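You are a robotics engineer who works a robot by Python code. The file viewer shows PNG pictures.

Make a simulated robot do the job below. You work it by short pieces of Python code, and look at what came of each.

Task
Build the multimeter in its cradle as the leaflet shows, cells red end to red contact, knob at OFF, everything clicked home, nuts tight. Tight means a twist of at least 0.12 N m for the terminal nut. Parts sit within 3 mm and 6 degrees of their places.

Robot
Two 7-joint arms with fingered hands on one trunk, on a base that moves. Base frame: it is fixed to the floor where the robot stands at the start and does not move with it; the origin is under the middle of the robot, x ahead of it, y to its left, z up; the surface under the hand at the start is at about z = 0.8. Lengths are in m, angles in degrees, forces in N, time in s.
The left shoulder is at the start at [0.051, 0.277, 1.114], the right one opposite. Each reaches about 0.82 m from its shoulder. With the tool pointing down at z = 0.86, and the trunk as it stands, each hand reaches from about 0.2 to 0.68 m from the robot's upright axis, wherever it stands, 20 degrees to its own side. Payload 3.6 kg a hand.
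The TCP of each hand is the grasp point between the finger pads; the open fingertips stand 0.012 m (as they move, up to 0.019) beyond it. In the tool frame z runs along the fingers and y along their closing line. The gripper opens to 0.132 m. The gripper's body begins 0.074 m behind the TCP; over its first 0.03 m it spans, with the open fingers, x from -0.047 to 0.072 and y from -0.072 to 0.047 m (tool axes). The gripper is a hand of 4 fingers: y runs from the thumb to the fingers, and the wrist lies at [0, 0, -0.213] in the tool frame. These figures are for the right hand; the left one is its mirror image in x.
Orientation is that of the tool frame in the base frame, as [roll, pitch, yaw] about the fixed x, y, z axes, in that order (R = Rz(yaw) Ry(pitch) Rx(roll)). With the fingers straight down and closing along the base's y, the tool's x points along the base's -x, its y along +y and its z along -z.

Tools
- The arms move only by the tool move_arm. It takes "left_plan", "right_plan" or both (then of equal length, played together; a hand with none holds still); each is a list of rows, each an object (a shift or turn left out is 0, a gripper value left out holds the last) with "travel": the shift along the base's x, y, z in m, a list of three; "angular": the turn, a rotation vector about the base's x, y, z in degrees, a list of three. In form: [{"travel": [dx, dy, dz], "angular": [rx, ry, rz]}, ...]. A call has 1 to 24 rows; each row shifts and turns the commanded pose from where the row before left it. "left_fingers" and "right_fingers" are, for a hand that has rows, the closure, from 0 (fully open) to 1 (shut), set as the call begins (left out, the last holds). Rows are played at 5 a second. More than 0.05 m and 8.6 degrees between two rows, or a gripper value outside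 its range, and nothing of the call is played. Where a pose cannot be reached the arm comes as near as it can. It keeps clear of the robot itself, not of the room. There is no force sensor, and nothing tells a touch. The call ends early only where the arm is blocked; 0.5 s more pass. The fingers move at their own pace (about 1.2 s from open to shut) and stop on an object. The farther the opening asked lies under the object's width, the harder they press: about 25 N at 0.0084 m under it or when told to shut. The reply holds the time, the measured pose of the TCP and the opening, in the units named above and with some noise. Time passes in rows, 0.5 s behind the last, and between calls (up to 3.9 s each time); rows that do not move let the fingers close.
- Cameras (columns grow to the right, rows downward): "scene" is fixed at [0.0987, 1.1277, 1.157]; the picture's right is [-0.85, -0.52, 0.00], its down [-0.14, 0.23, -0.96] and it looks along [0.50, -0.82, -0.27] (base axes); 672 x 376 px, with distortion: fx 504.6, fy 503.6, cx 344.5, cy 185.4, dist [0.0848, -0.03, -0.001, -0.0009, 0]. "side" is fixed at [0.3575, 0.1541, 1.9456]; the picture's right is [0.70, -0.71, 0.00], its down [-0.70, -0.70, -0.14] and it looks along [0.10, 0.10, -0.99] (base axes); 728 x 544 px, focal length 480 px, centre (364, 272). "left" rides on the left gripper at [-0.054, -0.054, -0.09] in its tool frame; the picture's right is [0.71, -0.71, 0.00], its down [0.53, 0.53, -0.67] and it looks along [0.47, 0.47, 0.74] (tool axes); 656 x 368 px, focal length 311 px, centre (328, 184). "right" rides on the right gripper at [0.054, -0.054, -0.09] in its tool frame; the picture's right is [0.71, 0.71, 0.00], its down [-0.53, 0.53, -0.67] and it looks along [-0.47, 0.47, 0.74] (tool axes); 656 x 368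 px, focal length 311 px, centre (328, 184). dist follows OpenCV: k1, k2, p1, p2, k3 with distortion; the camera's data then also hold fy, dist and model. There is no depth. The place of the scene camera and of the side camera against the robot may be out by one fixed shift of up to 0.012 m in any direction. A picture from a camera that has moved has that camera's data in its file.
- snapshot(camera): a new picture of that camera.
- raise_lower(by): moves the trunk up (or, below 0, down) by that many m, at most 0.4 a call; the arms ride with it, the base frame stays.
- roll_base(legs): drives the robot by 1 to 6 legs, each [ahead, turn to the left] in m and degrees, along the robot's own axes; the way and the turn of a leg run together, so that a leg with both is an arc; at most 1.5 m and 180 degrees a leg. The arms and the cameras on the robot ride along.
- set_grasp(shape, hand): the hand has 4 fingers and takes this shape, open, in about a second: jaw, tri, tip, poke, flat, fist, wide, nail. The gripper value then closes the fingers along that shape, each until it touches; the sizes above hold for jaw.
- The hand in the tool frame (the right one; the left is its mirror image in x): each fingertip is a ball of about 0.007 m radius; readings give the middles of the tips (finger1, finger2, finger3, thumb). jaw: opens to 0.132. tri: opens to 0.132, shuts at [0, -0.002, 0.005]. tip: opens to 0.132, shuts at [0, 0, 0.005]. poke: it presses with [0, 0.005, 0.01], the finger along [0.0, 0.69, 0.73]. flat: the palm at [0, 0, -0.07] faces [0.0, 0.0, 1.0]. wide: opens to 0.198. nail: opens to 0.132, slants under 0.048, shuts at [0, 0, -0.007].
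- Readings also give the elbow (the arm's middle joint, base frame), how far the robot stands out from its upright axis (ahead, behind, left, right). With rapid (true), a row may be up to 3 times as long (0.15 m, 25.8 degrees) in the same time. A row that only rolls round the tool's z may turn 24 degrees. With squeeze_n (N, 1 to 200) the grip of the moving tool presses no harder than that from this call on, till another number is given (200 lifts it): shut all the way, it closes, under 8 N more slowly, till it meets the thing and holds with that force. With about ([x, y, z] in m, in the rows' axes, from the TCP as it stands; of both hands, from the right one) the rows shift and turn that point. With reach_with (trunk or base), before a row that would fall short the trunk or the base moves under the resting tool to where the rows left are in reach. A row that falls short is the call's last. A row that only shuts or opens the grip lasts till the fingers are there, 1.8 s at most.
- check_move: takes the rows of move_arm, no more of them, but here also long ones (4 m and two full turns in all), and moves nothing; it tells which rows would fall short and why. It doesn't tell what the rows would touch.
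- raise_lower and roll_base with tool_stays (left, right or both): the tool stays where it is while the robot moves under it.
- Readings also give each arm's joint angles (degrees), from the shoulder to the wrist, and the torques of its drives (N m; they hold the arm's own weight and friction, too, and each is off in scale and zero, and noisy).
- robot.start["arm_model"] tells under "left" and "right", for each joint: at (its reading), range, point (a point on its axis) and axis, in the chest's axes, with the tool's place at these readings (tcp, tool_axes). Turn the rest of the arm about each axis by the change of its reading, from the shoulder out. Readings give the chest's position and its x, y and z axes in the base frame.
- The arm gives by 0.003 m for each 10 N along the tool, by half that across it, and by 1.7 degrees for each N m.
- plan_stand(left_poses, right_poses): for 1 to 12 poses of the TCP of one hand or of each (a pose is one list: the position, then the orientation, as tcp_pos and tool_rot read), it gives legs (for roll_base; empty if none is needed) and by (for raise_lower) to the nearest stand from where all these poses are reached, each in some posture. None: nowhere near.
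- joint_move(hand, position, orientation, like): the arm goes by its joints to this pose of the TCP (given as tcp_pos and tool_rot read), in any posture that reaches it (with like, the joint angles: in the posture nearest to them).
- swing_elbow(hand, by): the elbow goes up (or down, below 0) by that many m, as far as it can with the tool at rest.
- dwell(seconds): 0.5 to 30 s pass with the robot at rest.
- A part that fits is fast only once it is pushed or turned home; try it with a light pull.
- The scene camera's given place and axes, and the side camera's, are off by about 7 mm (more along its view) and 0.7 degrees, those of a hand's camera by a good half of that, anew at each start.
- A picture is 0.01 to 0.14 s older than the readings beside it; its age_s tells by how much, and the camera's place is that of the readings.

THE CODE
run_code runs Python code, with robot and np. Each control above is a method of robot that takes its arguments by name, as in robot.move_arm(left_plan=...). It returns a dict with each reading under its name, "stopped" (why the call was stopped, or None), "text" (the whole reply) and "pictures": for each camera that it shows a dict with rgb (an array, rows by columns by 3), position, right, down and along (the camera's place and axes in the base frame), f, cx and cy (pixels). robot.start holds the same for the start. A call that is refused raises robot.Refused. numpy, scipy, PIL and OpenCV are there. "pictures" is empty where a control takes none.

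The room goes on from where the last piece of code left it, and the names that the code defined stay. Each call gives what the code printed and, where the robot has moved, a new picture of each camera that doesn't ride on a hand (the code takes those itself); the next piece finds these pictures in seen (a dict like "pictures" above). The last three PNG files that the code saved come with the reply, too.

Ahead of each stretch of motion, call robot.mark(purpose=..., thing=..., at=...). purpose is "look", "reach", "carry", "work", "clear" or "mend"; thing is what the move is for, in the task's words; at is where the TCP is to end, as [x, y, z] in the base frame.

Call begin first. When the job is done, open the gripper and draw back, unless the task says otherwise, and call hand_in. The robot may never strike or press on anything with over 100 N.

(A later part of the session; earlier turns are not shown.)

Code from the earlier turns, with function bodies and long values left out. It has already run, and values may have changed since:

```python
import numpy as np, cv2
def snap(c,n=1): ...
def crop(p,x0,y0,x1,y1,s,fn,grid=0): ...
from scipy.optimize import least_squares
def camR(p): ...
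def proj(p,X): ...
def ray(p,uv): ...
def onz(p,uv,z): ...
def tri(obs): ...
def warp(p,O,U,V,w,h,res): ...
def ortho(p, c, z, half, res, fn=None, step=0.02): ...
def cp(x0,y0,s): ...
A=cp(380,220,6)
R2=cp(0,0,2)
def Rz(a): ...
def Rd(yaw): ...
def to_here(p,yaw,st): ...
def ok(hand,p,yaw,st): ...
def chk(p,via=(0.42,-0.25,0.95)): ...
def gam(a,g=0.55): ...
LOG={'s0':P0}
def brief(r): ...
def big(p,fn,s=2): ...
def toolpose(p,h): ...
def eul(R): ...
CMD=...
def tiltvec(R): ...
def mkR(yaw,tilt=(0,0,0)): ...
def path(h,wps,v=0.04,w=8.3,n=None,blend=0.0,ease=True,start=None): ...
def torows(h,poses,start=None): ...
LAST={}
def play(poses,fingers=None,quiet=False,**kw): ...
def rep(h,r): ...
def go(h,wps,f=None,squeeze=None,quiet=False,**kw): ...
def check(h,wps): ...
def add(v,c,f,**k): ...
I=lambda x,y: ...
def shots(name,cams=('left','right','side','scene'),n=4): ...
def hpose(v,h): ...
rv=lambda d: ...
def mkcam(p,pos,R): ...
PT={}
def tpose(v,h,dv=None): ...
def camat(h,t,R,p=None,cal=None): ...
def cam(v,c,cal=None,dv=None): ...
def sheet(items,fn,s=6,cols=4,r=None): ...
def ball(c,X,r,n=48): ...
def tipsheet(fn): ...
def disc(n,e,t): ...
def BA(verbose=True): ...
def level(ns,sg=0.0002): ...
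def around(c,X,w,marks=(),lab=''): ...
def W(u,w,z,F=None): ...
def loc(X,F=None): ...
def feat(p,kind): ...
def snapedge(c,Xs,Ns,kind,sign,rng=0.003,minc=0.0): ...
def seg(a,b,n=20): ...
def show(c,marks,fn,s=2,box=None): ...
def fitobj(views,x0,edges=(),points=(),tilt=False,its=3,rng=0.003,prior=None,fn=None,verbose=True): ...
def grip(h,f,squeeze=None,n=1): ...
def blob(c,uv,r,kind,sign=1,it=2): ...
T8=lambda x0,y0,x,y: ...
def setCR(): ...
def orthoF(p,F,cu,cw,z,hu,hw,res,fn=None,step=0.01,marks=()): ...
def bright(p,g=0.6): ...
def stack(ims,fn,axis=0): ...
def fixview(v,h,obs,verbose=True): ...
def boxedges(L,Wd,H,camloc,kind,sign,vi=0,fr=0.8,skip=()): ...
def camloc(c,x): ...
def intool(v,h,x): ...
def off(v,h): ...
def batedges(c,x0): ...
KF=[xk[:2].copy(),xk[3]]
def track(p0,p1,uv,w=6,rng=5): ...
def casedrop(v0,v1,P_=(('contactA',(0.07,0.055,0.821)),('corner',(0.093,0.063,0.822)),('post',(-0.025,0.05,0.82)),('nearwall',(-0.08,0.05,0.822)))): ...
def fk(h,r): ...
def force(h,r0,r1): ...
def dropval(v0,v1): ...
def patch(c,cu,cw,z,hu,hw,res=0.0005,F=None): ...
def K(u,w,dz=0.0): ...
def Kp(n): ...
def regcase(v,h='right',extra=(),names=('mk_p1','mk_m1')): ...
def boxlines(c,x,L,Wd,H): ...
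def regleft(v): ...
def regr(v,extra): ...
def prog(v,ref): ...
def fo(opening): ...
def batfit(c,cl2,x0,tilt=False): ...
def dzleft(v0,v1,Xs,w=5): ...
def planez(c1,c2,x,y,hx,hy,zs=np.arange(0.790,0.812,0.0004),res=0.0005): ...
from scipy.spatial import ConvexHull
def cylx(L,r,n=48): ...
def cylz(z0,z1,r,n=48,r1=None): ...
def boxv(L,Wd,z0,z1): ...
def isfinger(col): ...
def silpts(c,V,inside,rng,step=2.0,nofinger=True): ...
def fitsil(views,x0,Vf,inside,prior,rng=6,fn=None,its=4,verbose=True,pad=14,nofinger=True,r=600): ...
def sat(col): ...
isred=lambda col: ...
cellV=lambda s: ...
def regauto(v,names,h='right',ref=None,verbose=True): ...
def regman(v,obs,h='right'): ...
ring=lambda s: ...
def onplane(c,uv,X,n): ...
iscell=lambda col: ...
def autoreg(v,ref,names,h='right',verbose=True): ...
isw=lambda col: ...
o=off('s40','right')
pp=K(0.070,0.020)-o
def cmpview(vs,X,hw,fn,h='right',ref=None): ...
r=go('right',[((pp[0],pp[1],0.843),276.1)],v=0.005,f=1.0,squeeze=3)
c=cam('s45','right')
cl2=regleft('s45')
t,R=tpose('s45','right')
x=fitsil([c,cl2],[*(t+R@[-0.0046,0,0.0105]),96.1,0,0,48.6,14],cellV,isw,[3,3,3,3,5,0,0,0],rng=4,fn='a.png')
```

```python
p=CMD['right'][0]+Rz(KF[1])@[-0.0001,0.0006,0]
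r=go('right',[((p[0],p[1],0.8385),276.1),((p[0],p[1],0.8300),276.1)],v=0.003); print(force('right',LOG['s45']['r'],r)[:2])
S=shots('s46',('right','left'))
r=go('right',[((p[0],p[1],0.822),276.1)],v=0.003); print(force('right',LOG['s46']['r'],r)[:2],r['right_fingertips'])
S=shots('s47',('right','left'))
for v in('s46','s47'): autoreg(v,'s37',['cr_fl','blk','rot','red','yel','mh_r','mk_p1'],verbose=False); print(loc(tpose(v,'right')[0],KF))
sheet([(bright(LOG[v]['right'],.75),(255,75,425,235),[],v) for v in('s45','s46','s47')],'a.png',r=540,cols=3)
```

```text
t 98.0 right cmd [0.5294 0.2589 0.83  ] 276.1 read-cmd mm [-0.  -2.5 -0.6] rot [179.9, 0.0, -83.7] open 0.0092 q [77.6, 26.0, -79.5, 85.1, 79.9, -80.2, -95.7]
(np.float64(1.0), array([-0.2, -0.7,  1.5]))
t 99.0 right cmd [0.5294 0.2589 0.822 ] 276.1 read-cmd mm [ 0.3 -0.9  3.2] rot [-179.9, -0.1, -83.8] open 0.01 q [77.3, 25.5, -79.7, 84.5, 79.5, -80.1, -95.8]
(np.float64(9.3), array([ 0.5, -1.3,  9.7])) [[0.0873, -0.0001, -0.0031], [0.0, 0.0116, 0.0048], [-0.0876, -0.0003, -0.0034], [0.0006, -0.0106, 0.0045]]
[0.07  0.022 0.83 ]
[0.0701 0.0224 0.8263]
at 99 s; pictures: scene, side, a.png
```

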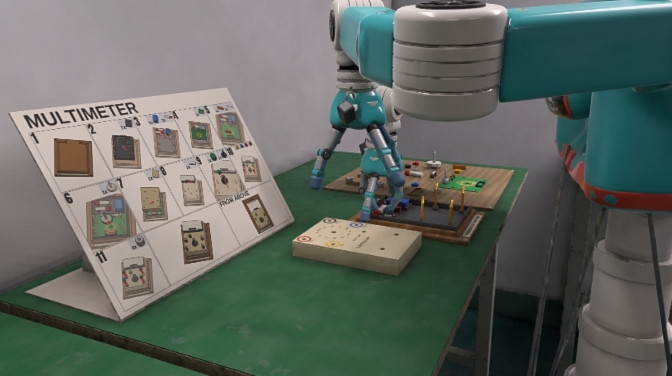

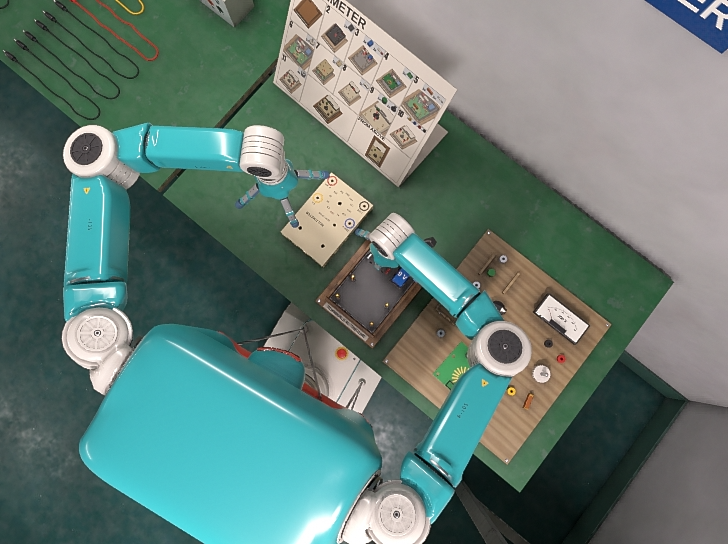

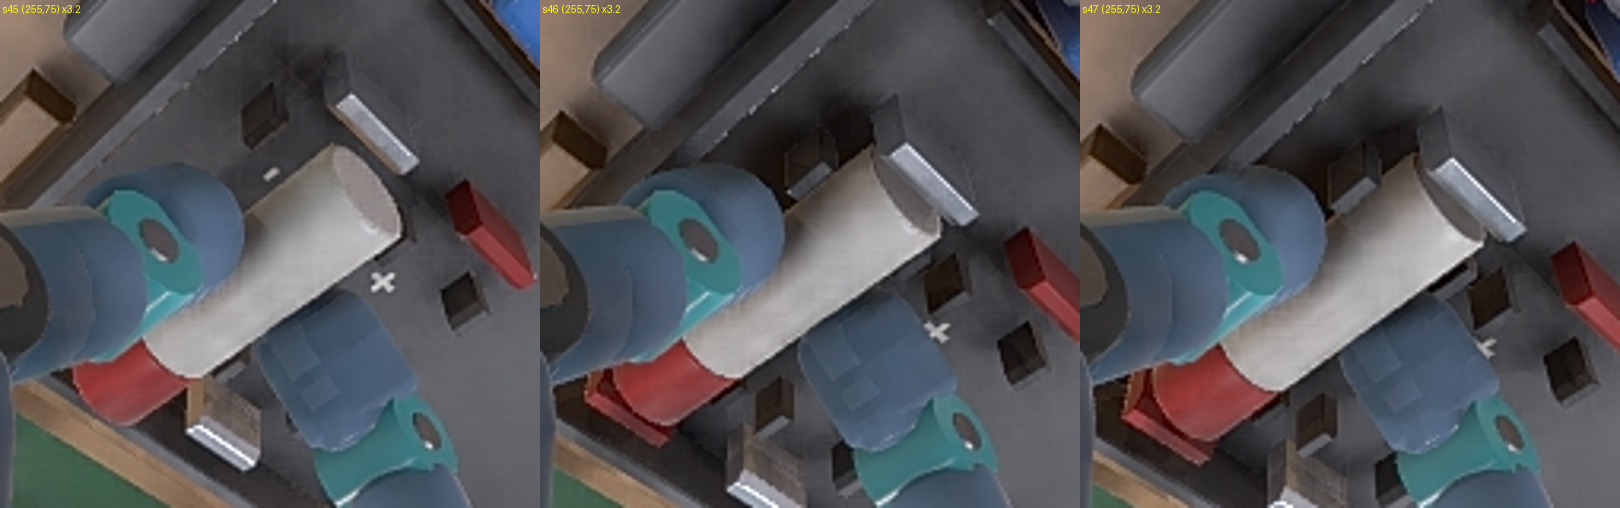

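```python
r=go('right',[((p[0],p[1],0.8300),276.1)],v=0.004); print(force('right',LOG['s46']['r'],r)[:2],r['right_fingertips'])
S=shots('s48',('right','left'))
autoreg('s48','s37',['cr_fl','blk','rot','red','yel','mh_r','mk_p1'],verbose=False); print(loc(tpose('s48','right')[0],KF))
sheet([(bright(LOG[v]['right'],.75),(335,95,425,185),[],v) for v in('s46','s47','s48')],'a.png',r=540,cols=3)
```

```text
t 99.8 right cmd [0.5294 0.2589 0.83  ] 276.1 read-cmd mm [-1.3 -1.1  0.1] rot [179.9, -0.1, -83.8] open 0.0091 q [78.0, 26.0, -80.5, 85.2, 80.4, -79.5, -95.5]
(np.float64(-1.8), array([ 0.4,  1.6, -2.9])) [[0.0893, -0.0006, -0.0034], [0.0002, 0.011, 0.0054], [-0.0866, -0.0002, -0.0019], [0.0005, -0.0125, 0.0047]]
[0.0693 0.0214 0.8297]
at 100 s; pictures: scene, side, a.png
```

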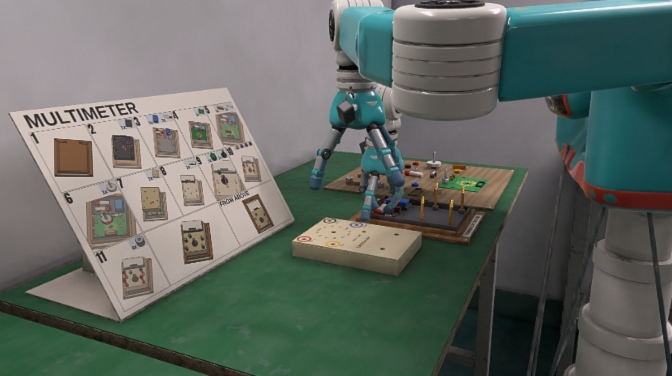

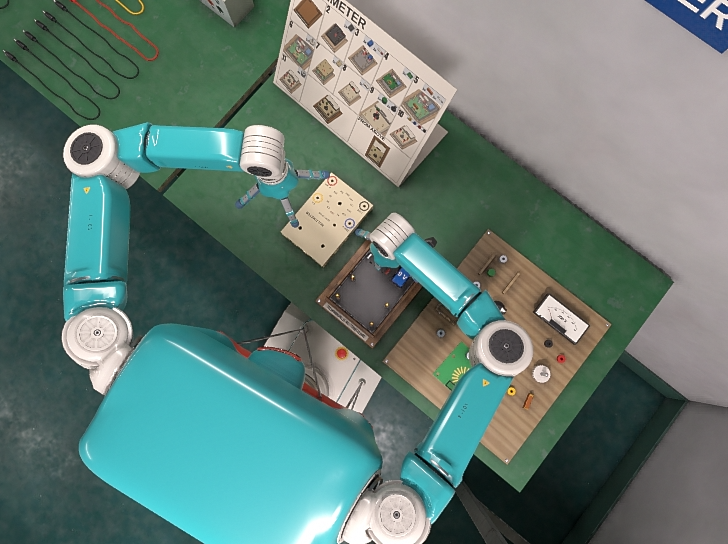

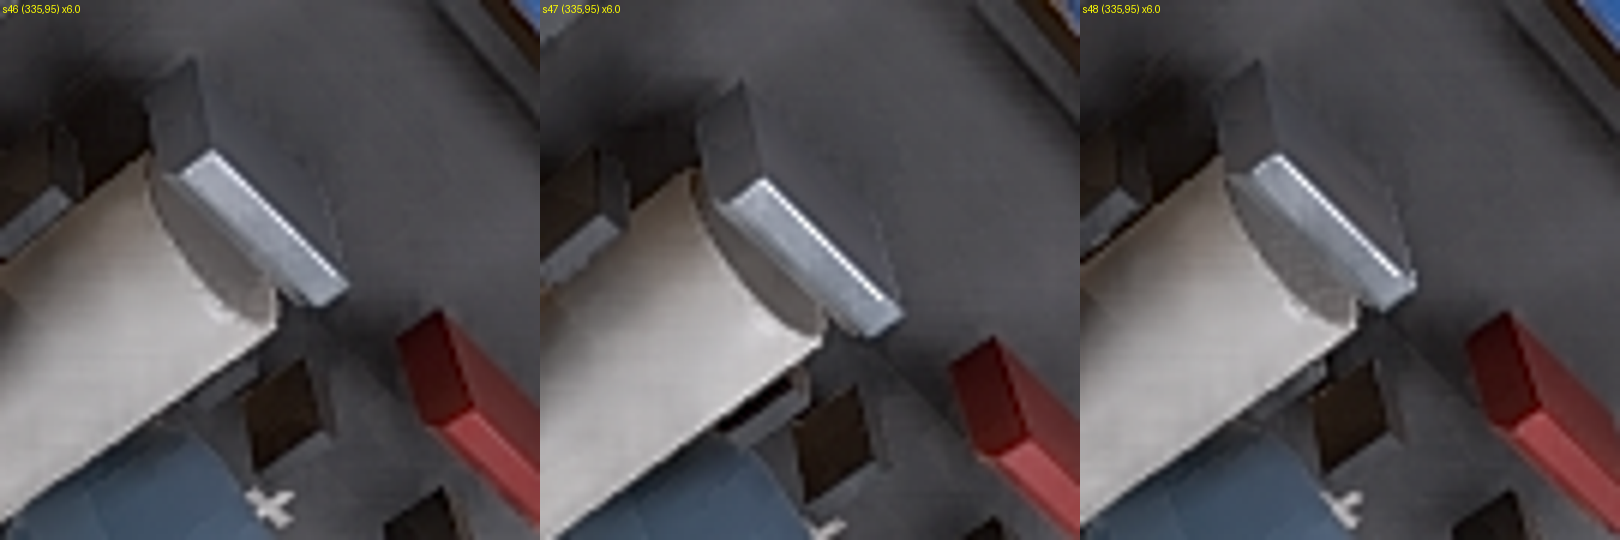

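```python
r=go('right',[((p[0],p[1]+0.0003,0.8275),276.1)],v=0.01,quiet=True)
robot.mark(purpose='reach',thing='cell',at=[0.597,-0.072,0.82])
r=play({'right':path('right',[((p[0],p[1],0.8295),276.1)],n=1)+path('right',[((p[0],p[1],0.895),276.1),((0.597,-0.0717,0.895),188),((0.597,-0.0717,0.855),186)],v=0.035,blend=0.03,start=[np.r_[p[:2],0.8295],mkR(276.1),276.1])},{'right':fo(0.018)},squeeze_n=25)
S=shots('s49'); big(S['right'],'r.png'); crop(S['left'],230,190,430,330,5,'l.png')
```

```text
t 105.4 right cmd [ 0.597  -0.0717  0.855 ] 186.0 read-cmd mm [-0.9 -0.2 -1.8] rot [179.8, 0.0, -173.9] open 0.0171 q [62.8, 78.3, -73.7, 106.7, 86.9, -73.0, -37.6]
at 105 s; pictures: scene, side, r.png, l.png
```

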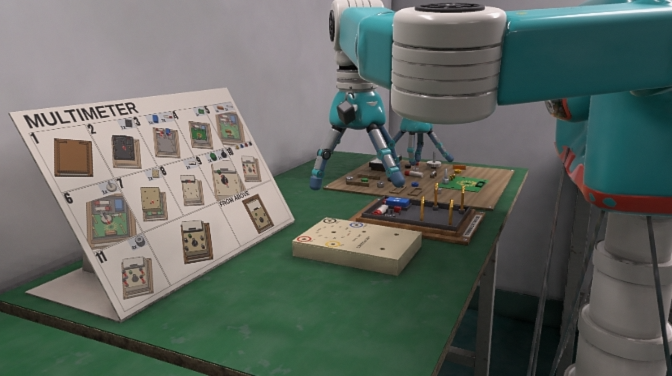

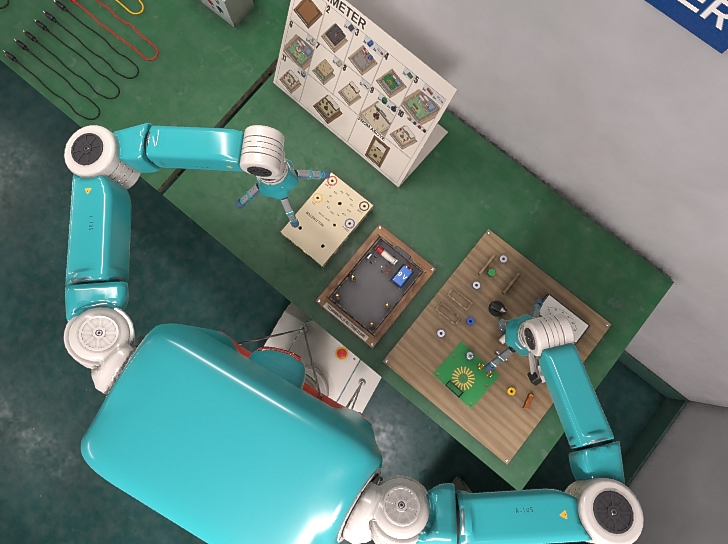

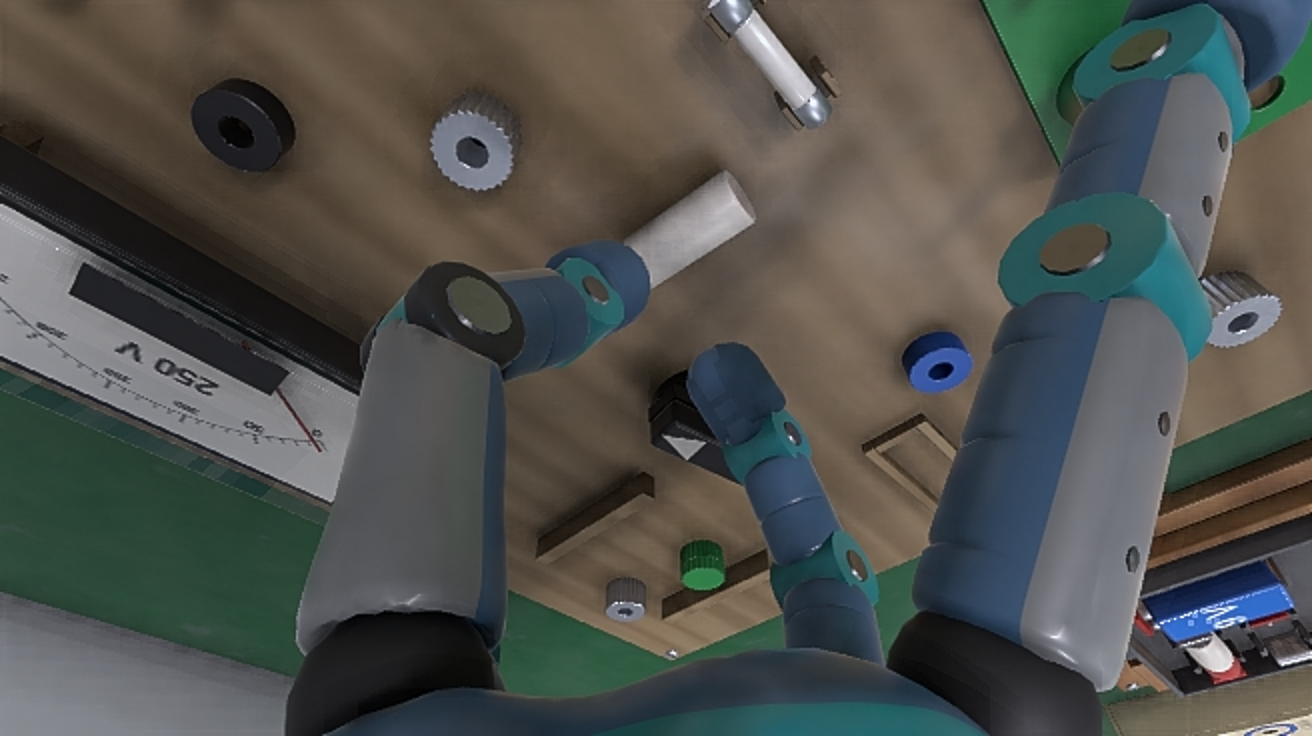

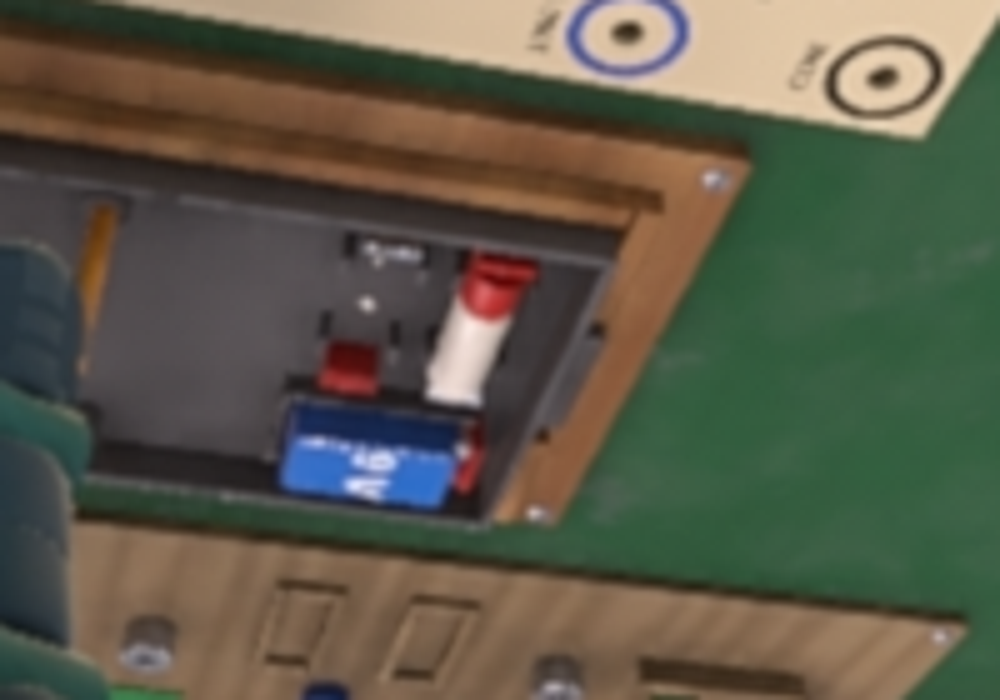

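```python
add('s49','right',R2,colK=(235,131),nutD=(473,153),colB=(940,370),nutA=(1243,322),nutC=(625,611),tray_fl=(672,654),cr_fl=(1132,686))
add('s37','right',R2,cr_fl=(389,283),blk=(205,431),rot=(251,552),red=(95,573),yel=(260,627),mh_r=(573,625),Kp1=(773,314),Km2=(704,244))
BA(False); setCR()
c=cam('s49','right'); side=cam('s0','side'); c11=cam('s11','right')
iscell=lambda col:isred(col)|((sat(col)<0.17)&(col.mean(-1)>100))
x=fitsil([c,cam('s0','right'),side],[0.597,-0.0717,0.811,-2,0,0,48.6,14],cellV,iscell,[5,5,0.3,5,0,0,0,0],fn='a.png',r=450)
k=cp(230,130,6)
MC={}
for n,o_ in dict(nl=[(c11,k(830,728)),(side,A(918,552))],nr=[(c11,k(226,768)),(side,A(1172,750))],fl=[(c11,k(833,893)),(side,A(1013,440))],fr=[(c11,k(286,925)),(side,A(1262,633))]).items():
    MC[n],e=tri(o_); print(n,MC[n],e)
print(off('s49','right'),[ (n,PT[n]) for n in('nutD','colK','colB','nutA','nutC')])
```

```text
cost 141.6 dof 464
left [-3.66 -0.12  3.07  0.06  0.25  0.14] +- [0.2  0.21 0.35 0.06 0.05 0.05]
right [ 1.12 -5.6  -3.14 -0.12  0.2  -0.25] +- [0.22 0.2  0.38 0.04 0.05 0.04]
side [-6.58  2.06  0.34 -0.18  0.17  0.62] +- [5.32 3.92 1.47 0.19 0.27 0.06]
scene [-13.47  12.49  -2.84   0.35  -0.18  -0.7 ] +- [1.14 0.95 1.02 0.06 0.07 0.06]
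cradle [array([0.4617, 0.2286]), np.float64(6.02403359722091)]
sil [ 0.5983 -0.0722  0.8112] [-2.02  0.    0.   48.6  14.  ] sd [0.13 0.18 0.39 0.19] n [64, 40, 37] rms 0.62
nl [ 0.6753 -0.0748  0.8277] [array([ 0.7, -0.4]), array([0.4, 0.2])]
nr [ 0.688  -0.1933  0.8287] [array([-0.2,  0. ]), array([-0.1, -0.1])]
fl [ 0.7329 -0.0701  0.8287] [array([-0.1,  0. ]), array([-0.1, -0. ])]
fr [ 0.746  -0.1877  0.8286] [array([-0.3,  0.1]), array([-0.1, -0.1])]
[-0.0008 -0.0001 -0.0012] [('nutD', array([ 0.6121, -0.1184,  0.8168])), ('colK', array([ 0.6513, -0.1531,  0.8112])), ('colB', array([0.5588, 0.0116, 0.8116])), ('nutA', array([0.4885, 0.0413, 0.8158])), ('nutC', array([0.7212, 0.059 , 0.8154]))]
at 105 s; pictures: a.png
```

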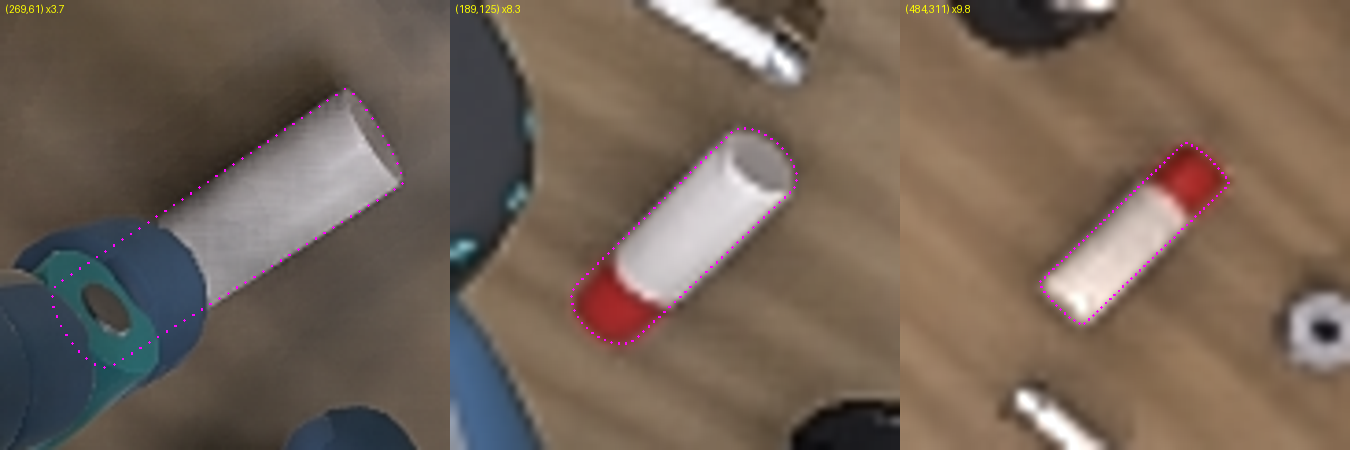

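```python
o=off('s49','right'); tg=np.array([0.5983,-0.0722,0.8200])-o
r=go('right',[((tg[0],tg[1],0.838),186.5),(tg,186.5)],v=0.012,blend=0.008,f=fo(0.023)); print(r['right_fingertips'],force('right',LOG['s49']['r'],r)[:2])
S=shots('s50',('right',)); c=cam('s50','right')
x2=fitsil([c],x,cellV,iscell,[5,5,0.3,5,0,0,0,0]); it_=intool('s50','right',x2); print(it_)
assert np.abs(it_[0][:2]).max()<0.003
r=grip('right',1.0,2.5)
p=CMD['right'][0]
tg=K(0.042,0.0275); tg[2]=0.846; tg[:2]-=[-0.0005,-0.001]
robot.mark(purpose='carry',thing='cell',at=[float(tg[0]),float(tg[1]),0.827])
r=go('right',[((p[0],p[1],0.895),186.5),((tg[0],tg[1],0.895),103),(tg,103)],v=0.035,blend=0.03); print(r['right_fingertips'])
S=shots('s51'); big(S['right'],'r.png'); crop(S['left'],230,190,430,330,5,'l.png')
```

```text
t 106.7 right cmd [ 0.5991 -0.0721  0.8212] 186.5 read-cmd mm [-1.5 -1.4 -0.9] rot [180.0, -0.1, -173.4] open 0.0221 q [59.8, 75.4, -75.7, 103.6, 83.8, -69.2, -38.6]
[[0.0915, -0.0005, -0.0055], [-0.0002, 0.0173, 0.0048], [-0.0935, -0.0001, -0.0067], [0.0003, -0.0182, 0.0067]] (np.float64(-1.5), array([ 1.9,  2.2, -3.7]))
sil [ 0.6015 -0.069   0.8072] [-1.88  0.    0.   48.6  14.  ] sd [0.36 0.38 0.57 0.33] n [101] rms 1.63
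(array([-0.0045,  0.0046,  0.0142]), np.float64(171.54320837421972))
Traceback (most recent call last):
  File "code77", line 6, in <module>
    assert np.abs(it_[0][:2]).max()<0.003
           ^^^^^^^^^^^^^^^^^^^^^^^^^^^^^^
AssertionError
at 107 s; pictures: scene, side
```

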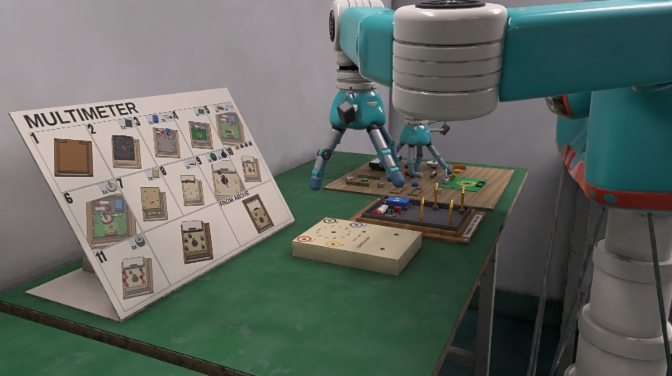

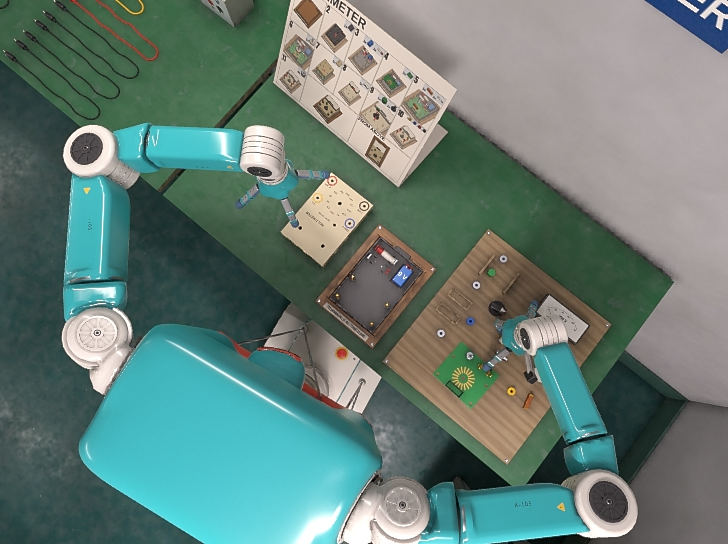

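```python
def fitsil(views,x0,Vf,inside,prior,rng=6,fn=None,its=4,verbose=True,pad=14,nofinger=True,r=600):
    x0=np.array(x0,float); sc=np.r_[[1e-3]*3,np.ones(len(x0)-3)]; pr=np.array(prior,float); fr=pr>0; x=x0.copy()
    def world(x): R=rv([x[4],x[5],0])@Rz(x[3]); return [V@R.T+x[:3] for V in Vf(x[6:])]
    ins=inside if isinstance(inside,list) else [inside]*len(views)
    rob=lambda e:np.sign(e)*np.sqrt(2*(np.sqrt(1+e*e)-1))
    for it in range(its):
        D=[(c,k)+silpts(c,V,ins[i],rng if it<2 else 2.0,nofinger=nofinger) for i,c in enumerate(views) for k,V in enumerate(world(x))]
        def f(y):
            xx=x0.copy(); xx[fr]+=y*sc[fr]; Vs=world(xx); res=[y/pr[fr]]
            for c,k,U,N in D:
                if len(U): res.append(rob(((U*N).sum(1)-(proj(c,Vs[k])@N.T).max(0))/0.4)*min(1,np.sqrt(12/len(U))))
            return np.concatenate(res)
        s=least_squares(f,((x-x0)/sc)[fr]); x=x0.copy(); x[fr]+=s.x*sc[fr]
    if verbose: print('sil',x[:3],np.round(x[3:],2),'sd',np.round(np.sqrt(np.diag(np.linalg.pinv(s.jac.T@s.jac))),2),'n',[len(d[2]) for d in D],'rms',round(float(np.sqrt(np.mean(s.fun**2))),2))
    if fn:
        it=[]
        for c in views:
            M=[];allU=[]
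            for V in world(x):
                U=proj(c,V); Pn=U[ConvexHull(U).vertices]; Pn=np.vstack([Pn,Pn[:1]]); sl=np.r_[0,np.cumsum(np.linalg.norm(np.diff(Pn,axis=0),axis=1))]; ss=np.linspace(0,sl[-1],90)
                M.append(np.c_[np.interp(ss,sl,Pn[:,0]),np.interp(ss,sl,Pn[:,1])]); allU.append(U)
            U=np.vstack(allU); m=(U.min(0)+U.max(0))/2; w=int((U.max(0)-U.min(0)).max()/2+pad)
            it.append((c,(int(m[0])-w,int(m[1])-w,int(m[0])+w,int(m[1])+w),M,''))
        sheet(it,fn,r=r)
    return x
x2=fitsil([c],x,cellV,iscell,[5,5,0.3,5,0,0,0,0],fn='a.png'); it_=intool('s50','right',x2); print(it_); big(c,'r.png')
```

```text
sil [ 0.5983 -0.0719  0.8112] [-1.81  0.    0.   48.6  14.  ] sd [0.22 0.19 0.27 0.34] n [94] rms 0.39
(array([-0.001 ,  0.0021,  0.0102]), np.float64(171.6115539915471))
at 107 s; pictures: a.png, r.png
```

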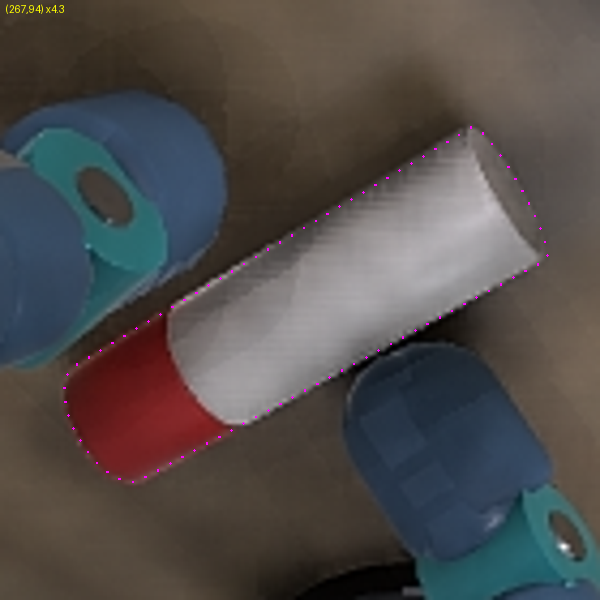

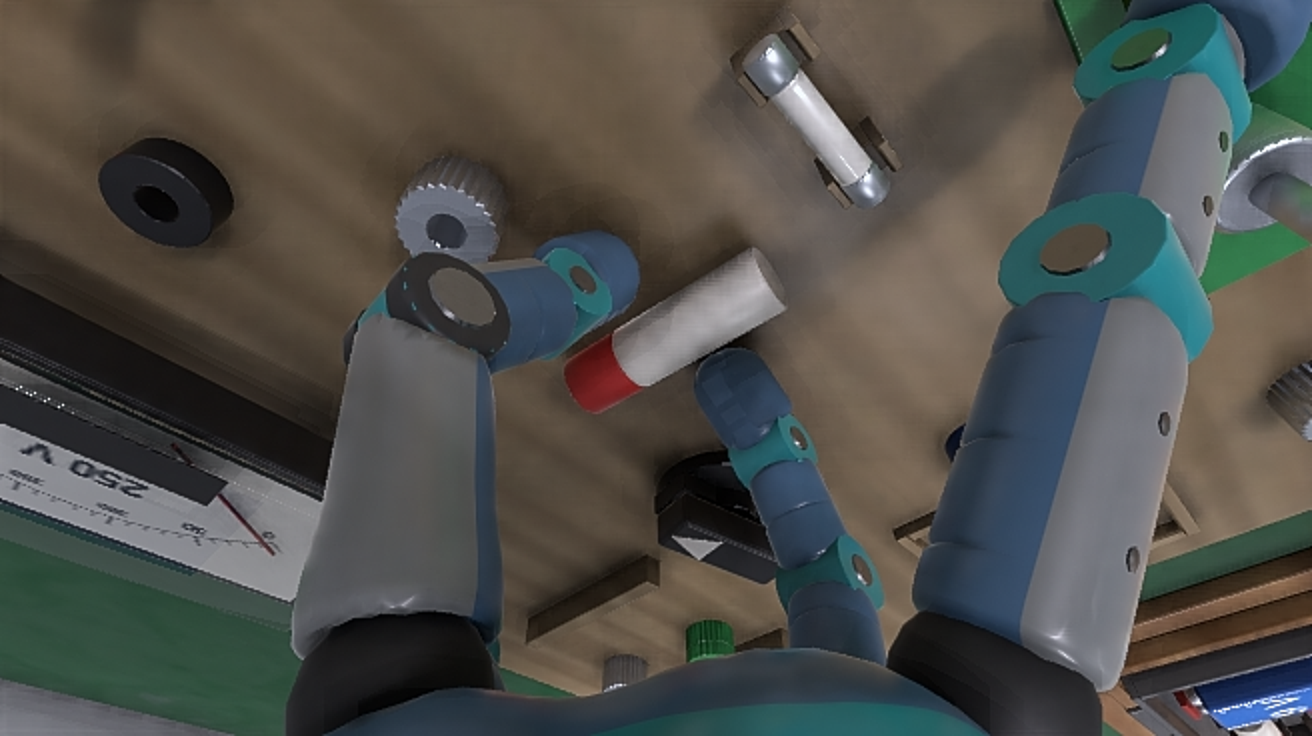

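```python
t,R=tpose('s50','right'); p=CMD['right'][0]+R@[-0.0005,0.0019,0.0008]
r=go('right',[(p,186.5)],quiet=True)
r=grip('right',1.0,2.5)
tg=K(0.042,0.0275); tg[2]=0.846; tg[:2]-=[-0.0005,-0.001]
robot.mark(purpose='carry',thing='cell',at=[float(tg[0]),float(tg[1]),0.827])
r=go('right',[((p[0],p[1],0.895),186.5),((tg[0],tg[1],0.895),103),(tg,103)],v=0.035,blend=0.03); print(r['right_fingertips'])
S=shots('s51'); big(S['right'],'r.png'); crop(S['left'],230,190,430,330,5,'l.png')
```

```text
t 108.4 right cmd [ 0.5994 -0.0702  0.8204] 186.5 read-cmd mm [-1.1 -0.6  0.3] rot [-179.9, 0.0, -173.4] open 0.0113 q [59.8, 75.1, -75.8, 103.5, 83.7, -69.3, -38.4]
tips [[0.091, 0.0004, -0.0049], [0.0, 0.0125, 0.0055], [-0.0899, 0.0004, -0.0038], [0.0005, -0.0104, 0.0058]]
t 111.9 right cmd [0.501  0.2612 0.846 ] 103.0 read-cmd mm [-0.8 -3.3  1.4] rot [179.8, -0.2, 103.0] open 0.0103 q [76.0, 26.1, -76.1, 91.7, 77.6, -84.4, 83.1]
[[0.0881, 0.0002, -0.0018], [0.0, 0.0125, 0.0055], [-0.0916, 0.0002, -0.0054], [0.0005, -0.0104, 0.0058]]
at 112 s; pictures: scene, side, r.png, l.png
```

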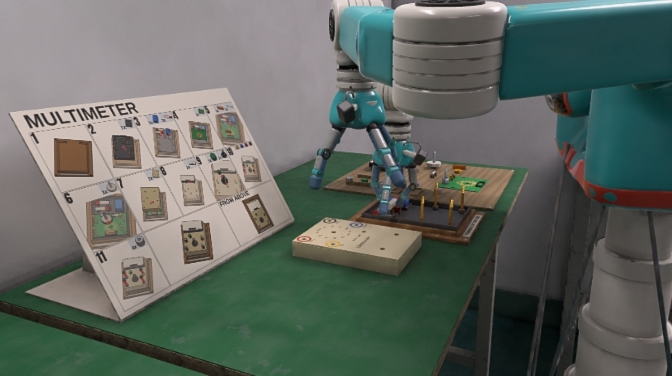

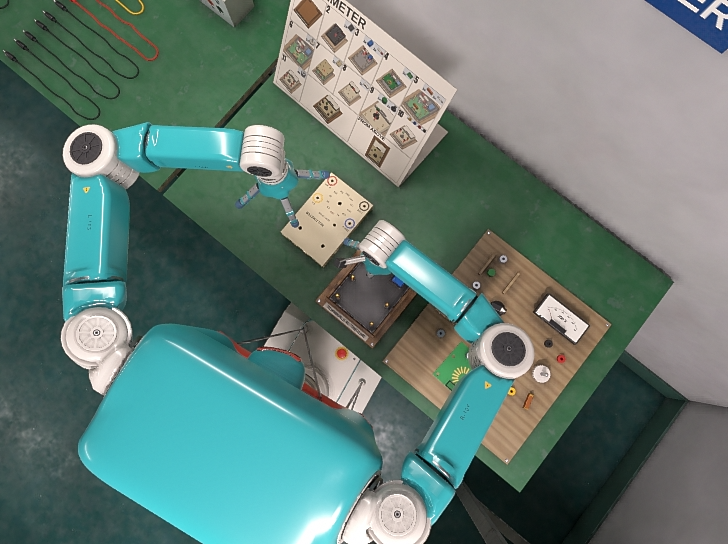

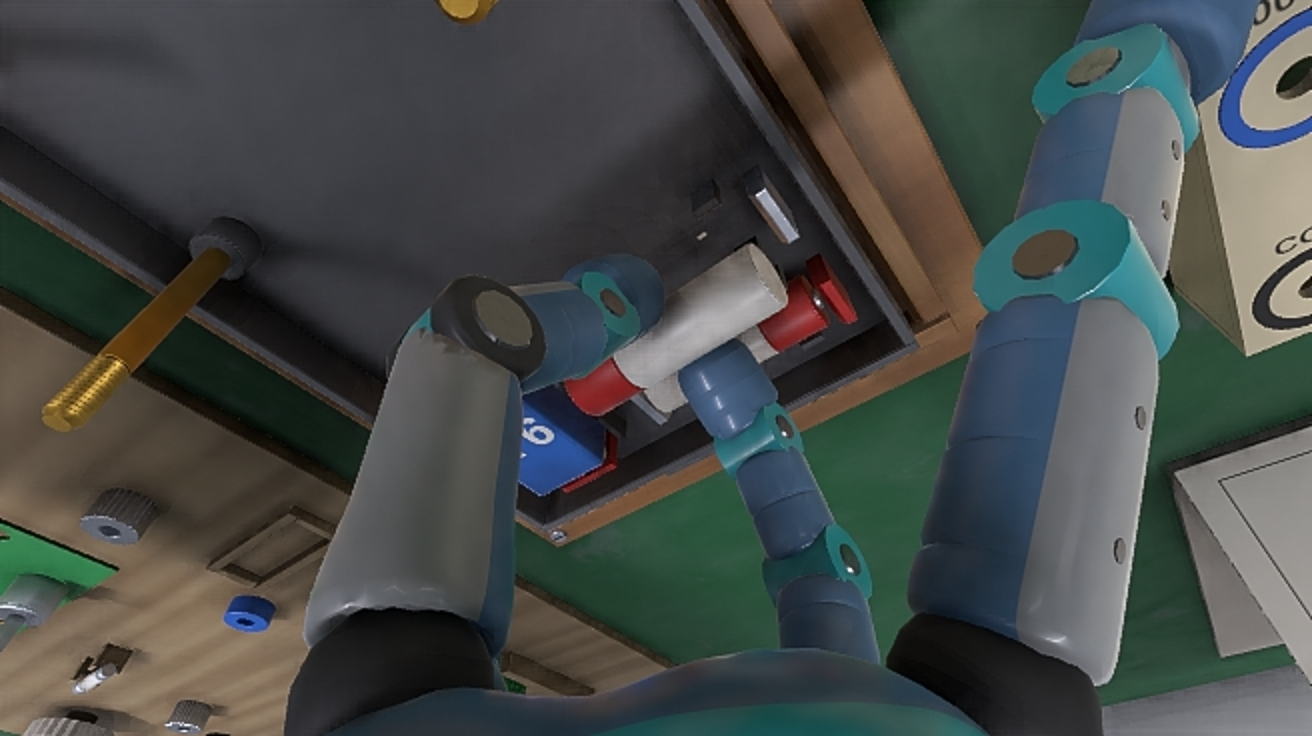

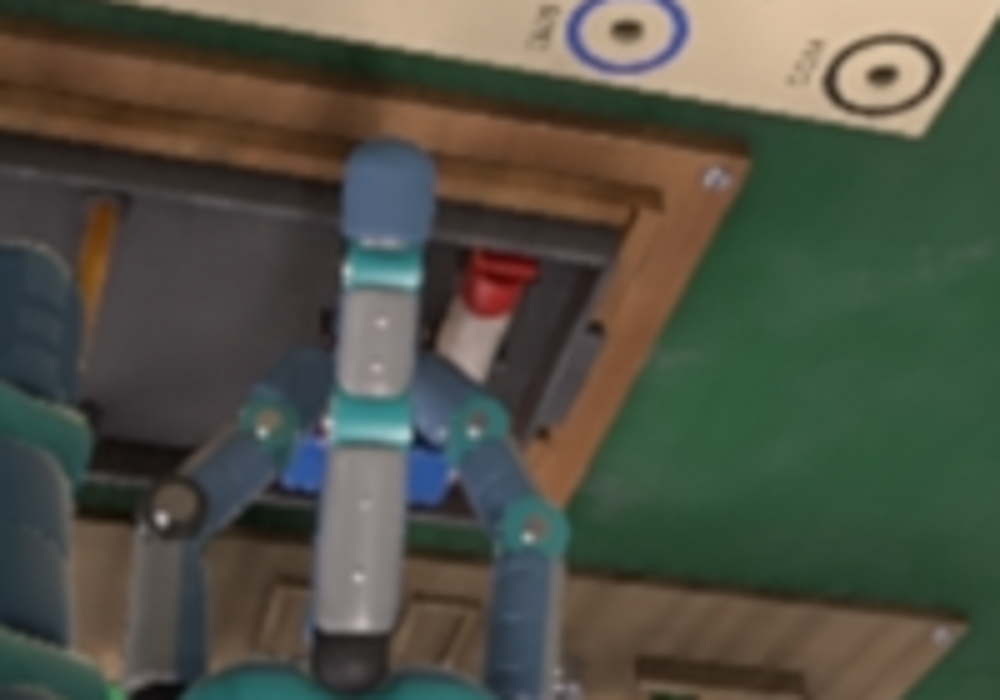

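```python
import inspect
big(LOG['s51']['right'],'/tmp/a.png')
```

```text
at 112 s; pictures: a.png
```

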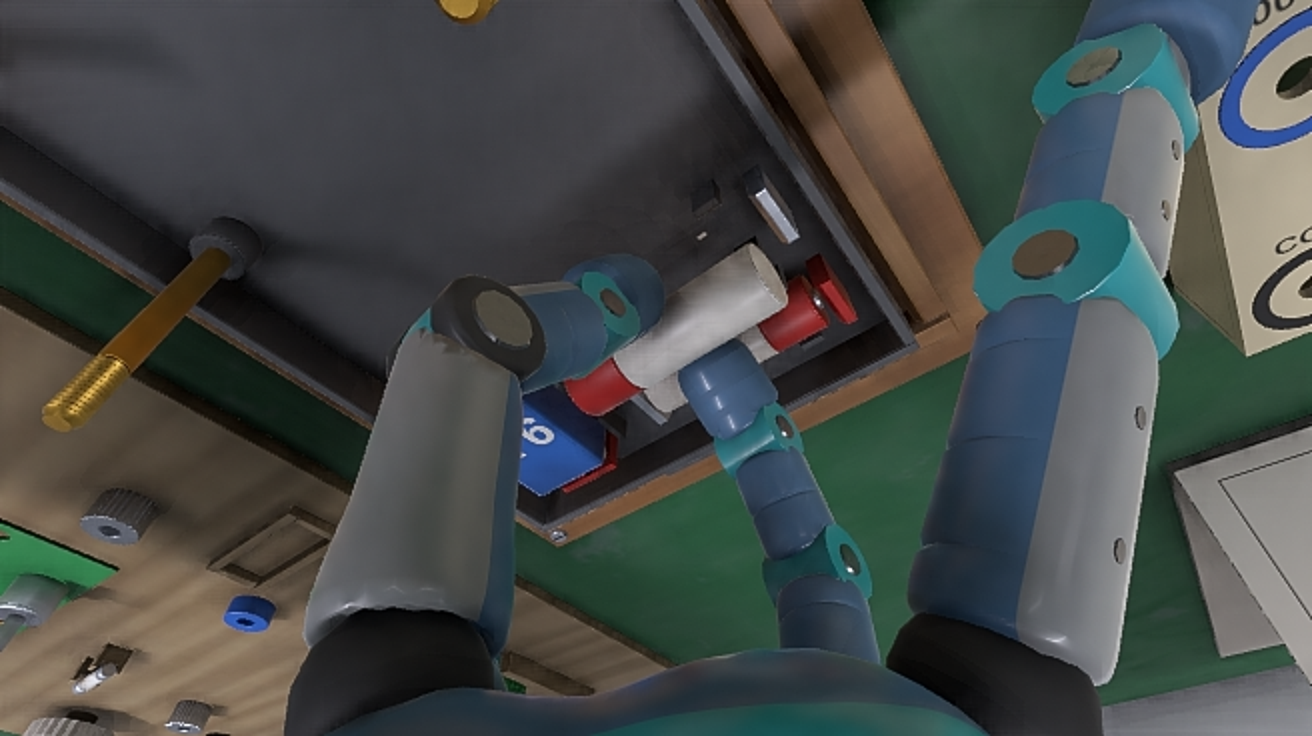

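```python
regman('s51',{'mk_m1':(702,235),'cr_fr':(558,536),'nutA':(110,529),'colB':(248,619)})
print(off('s51','right'))
c=cam('s51','right')
t,R=tpose('s51','right')
x0=np.r_[t+R@[0,0,0.0095],97,0,0,48.6,14]
x=fitsil([c],x0,cellV,iscell,[3,3,1.0,10,0,3,0.3,0.2],fn='/tmp/a.png')
print(intool('s51','right',x), loc(x[:3],KF))
```

```text
view s51 right [-0.07  0.26 -0.05 -0.02 -0.03 -0.02] res [ 0.2 -0.2 -0.5  0.1  0.7 -0.2 -0.6  0.4]
[-0.0004 -0.0024  0.0013]
sil [0.5016 0.2586 0.8387] [97.44  0.   -0.01 48.74 14.03] sd [0.39 0.22 0.54 0.45 2.98 0.26 0.2 ] n [50] rms 0.43
(array([-0.0004,  0.0009,  0.0086]), np.float64(-5.539967876041942)) [0.0429 0.0258 0.8387]
at 112 s; pictures: a.png
```

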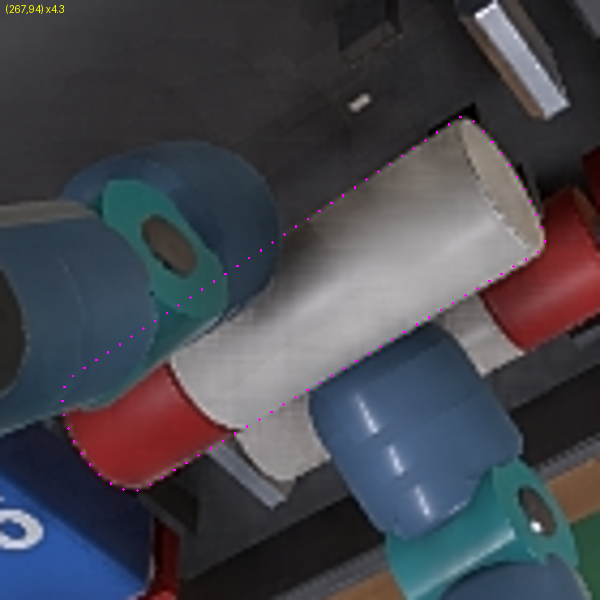

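```python
tgt=W(0.042,0.0272,0.8173,KF)
d=tgt-x[:3]; p0=CMD['right'][0].copy(); yw=103-1.3
pe=p0+d+[0,0,0.0015]
robot.mark(purpose='carry',thing='cell',at=pe.tolist())
r0=LAST['r']
go('right',[(p0+[d[0],d[1],-0.005],yw),(pe,yw)],v=0.007,blend=0.002)
shots('s52'); print(force('right',r0,LAST['r']))
autoreg('s52','s51',['mk_m1','cr_fr','nutA','colB'])
c=cam('s52','right'); t,R=tpose('s52','right')
x=fitsil([c],np.r_[t+R@[-0.0004,0.0009,0.0086],96.15,0,0,48.6,14],cellV,iscell,[3,3,1.0,10,0,3,0.3,0.2],fn='/tmp/a.png')
print(intool('s52','right',x), loc(x[:3],KF)); big(c,'/tmp/b.png')
```

```text
t 113.0 right cmd [0.5    0.2625 0.8261] 101.7 read-cmd mm [ 0.2 -2.   0.4] rot [180.0, -0.2, 101.8] open 0.0102 q [74.3, 24.7, -77.2, 89.9, 75.8, -82.9, 83.7]
(np.float64(2.1), array([0.6, 0.5, 1.6]), array([-0.45, -0.14, -1.14,  0.18,  0.13,  0.13,  0.09]), array([0.38, 0.04, 0.31, 0.07, 0.  , 0.  , 0.  ]))
view s52 right [-0.02  0.04  0.03 -0.   -0.   -0.  ] res [-0.  -0.1  0.   0.1]
['nutA', 'colB']
sil [0.5002 0.2625 0.8183] [96.    0.    0.07 48.6  13.98] sd [0.82 0.24 0.96 0.7  3.   0.3  0.2 ] n [45] rms 0.48
(array([0.0016, 0.0014, 0.0088]), np.float64(-5.811719236508566)) [0.0419 0.0299 0.8183]
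at 113 s; pictures: scene, side, a.png, b.png
```

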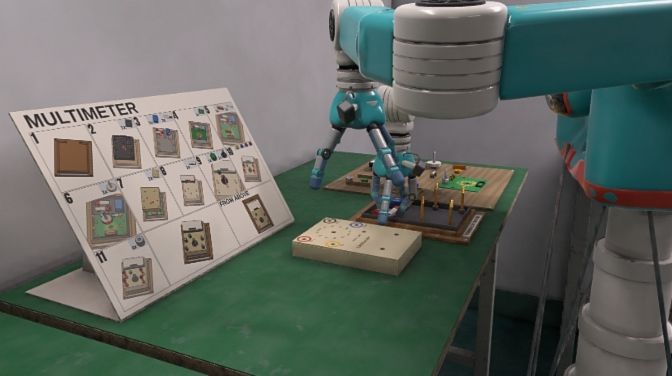

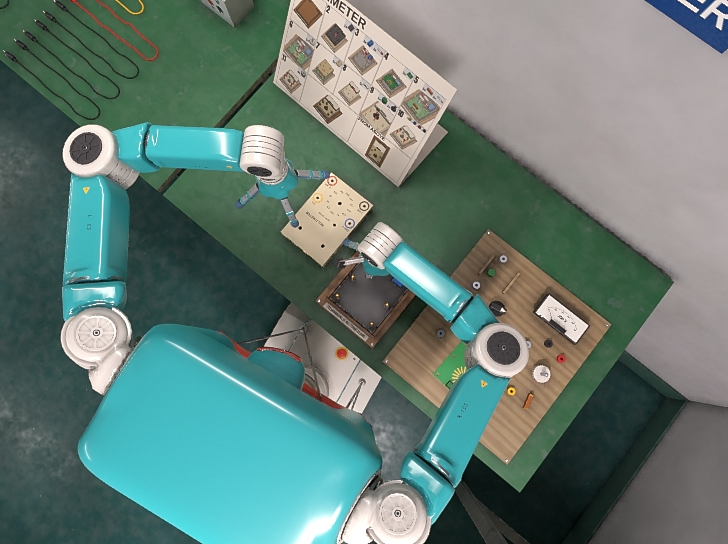

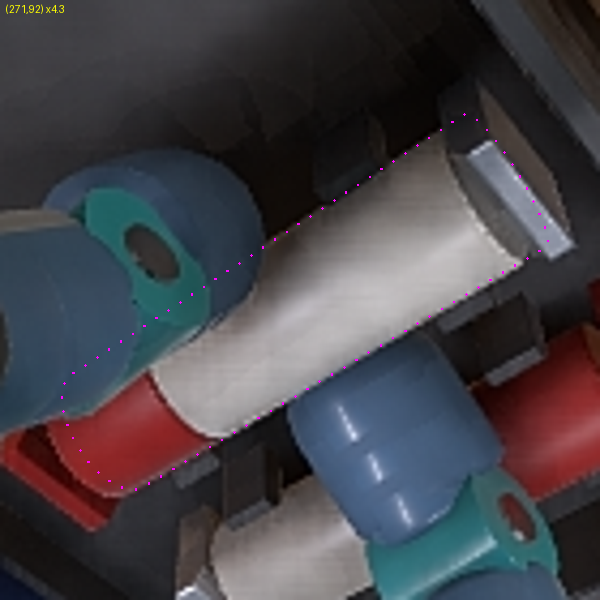

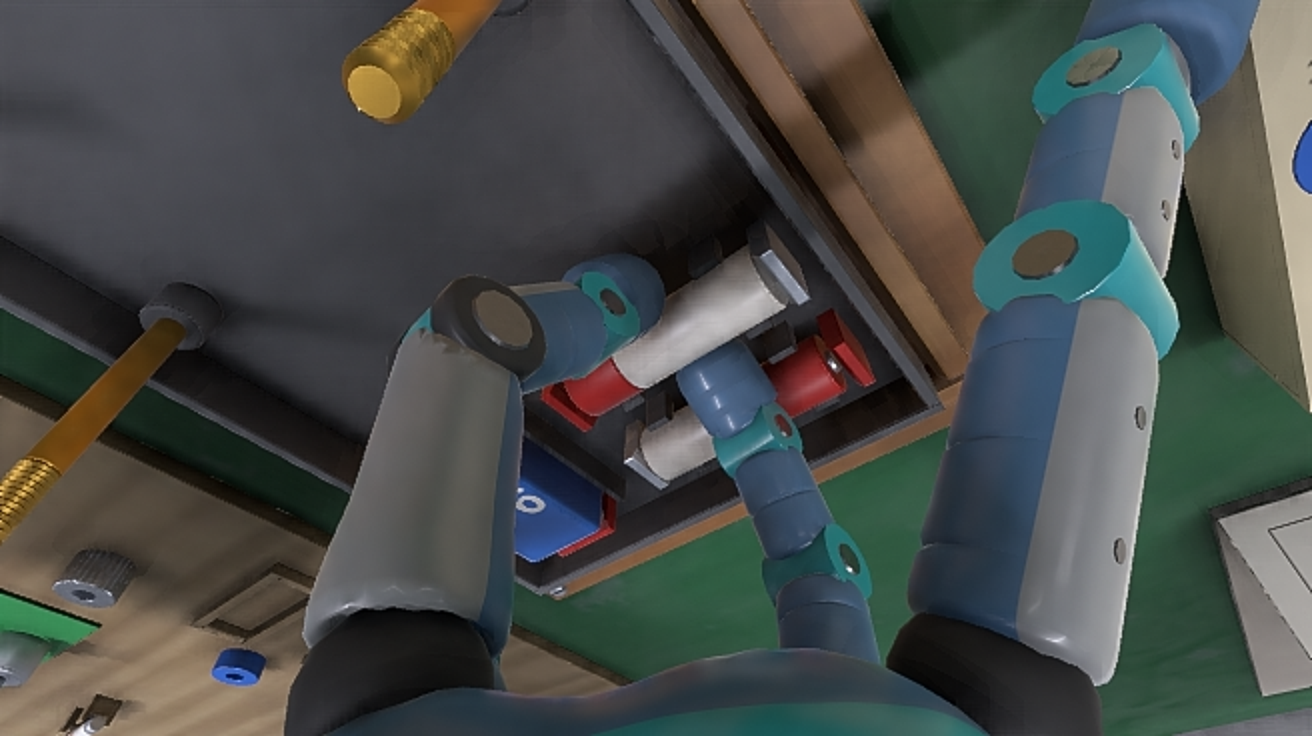

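```python
p0=CMD['right'][0].copy()
robot.mark(purpose='work',thing='cell',at=(p0+[0,0,-0.003]).tolist())
r0=LAST['r']
go('right',[(p0+[0,0,-0.003],None)],v=0.004); print(force('right',r0,LAST['r']))
shots('s53',cams=('right',))
robot.mark(purpose='clear',thing='cell',at=[p0[0],p0[1]-0.01,0.895])
p1=CMD['right'][0].copy()
poses=[tuple(CMD['right'])]+path('right',[(p1+[0,0,0.02],None),(np.r_[p0[0],p0[1]-0.01,0.895],110)],v=0.02,blend=0.01)
play({'right':poses},{'right':fo(0.019)})
shots('s54')
big(LOG['s53']['right'],'/tmp/a.png'); big(LOG['s54']['right'],'/tmp/b.png'); big(LOG['s54']['left'],'/tmp/c.png')
for k in ['pcb_nl','pcb_fl','pcb_nr','pcb_fr','pcb_c','pot_tip']: print(k,PT[k])
```

```text
t 113.4 right cmd [0.5    0.2625 0.8231] 101.7 read-cmd mm [ 0.  -2.   3.2] rot [179.7, -0.1, 101.7] open 0.0103 q [74.2, 24.7, -77.3, 89.9, 75.5, -82.7, 83.8]
(np.float64(6.2), array([ 0.3, -3.6,  8.2]), array([-2.06, -2.23, -2.03, -0.69,  0.01,  0.11,  0.03]), array([ 0.38,  0.04,  0.31,  0.07, -0.  ,  0.  ,  0.  ]))
t 116.1 right cmd [0.5    0.2525 0.895 ] 110.0 read-cmd mm [ 0.3 -1.8  0.9] rot [179.8, -0.1, 109.8] open 0.019 q [80.3, 29.5, -73.6, 96.2, 82.5, -87.8, 77.9]
pcb_nl [ 0.4174 -0.0201  0.806 ]
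pcb_fl [ 0.4723 -0.0171  0.8056]
pcb_nr [ 0.4227 -0.1201  0.8061]
pcb_fr [ 0.4775 -0.1172  0.8062]
pcb_c [ 0.452  -0.0683  0.8062]
pot_tip [ 0.4997 -0.0417  0.8433]
at 116 s; pictures: scene, side, a.png, b.png, c.png
```

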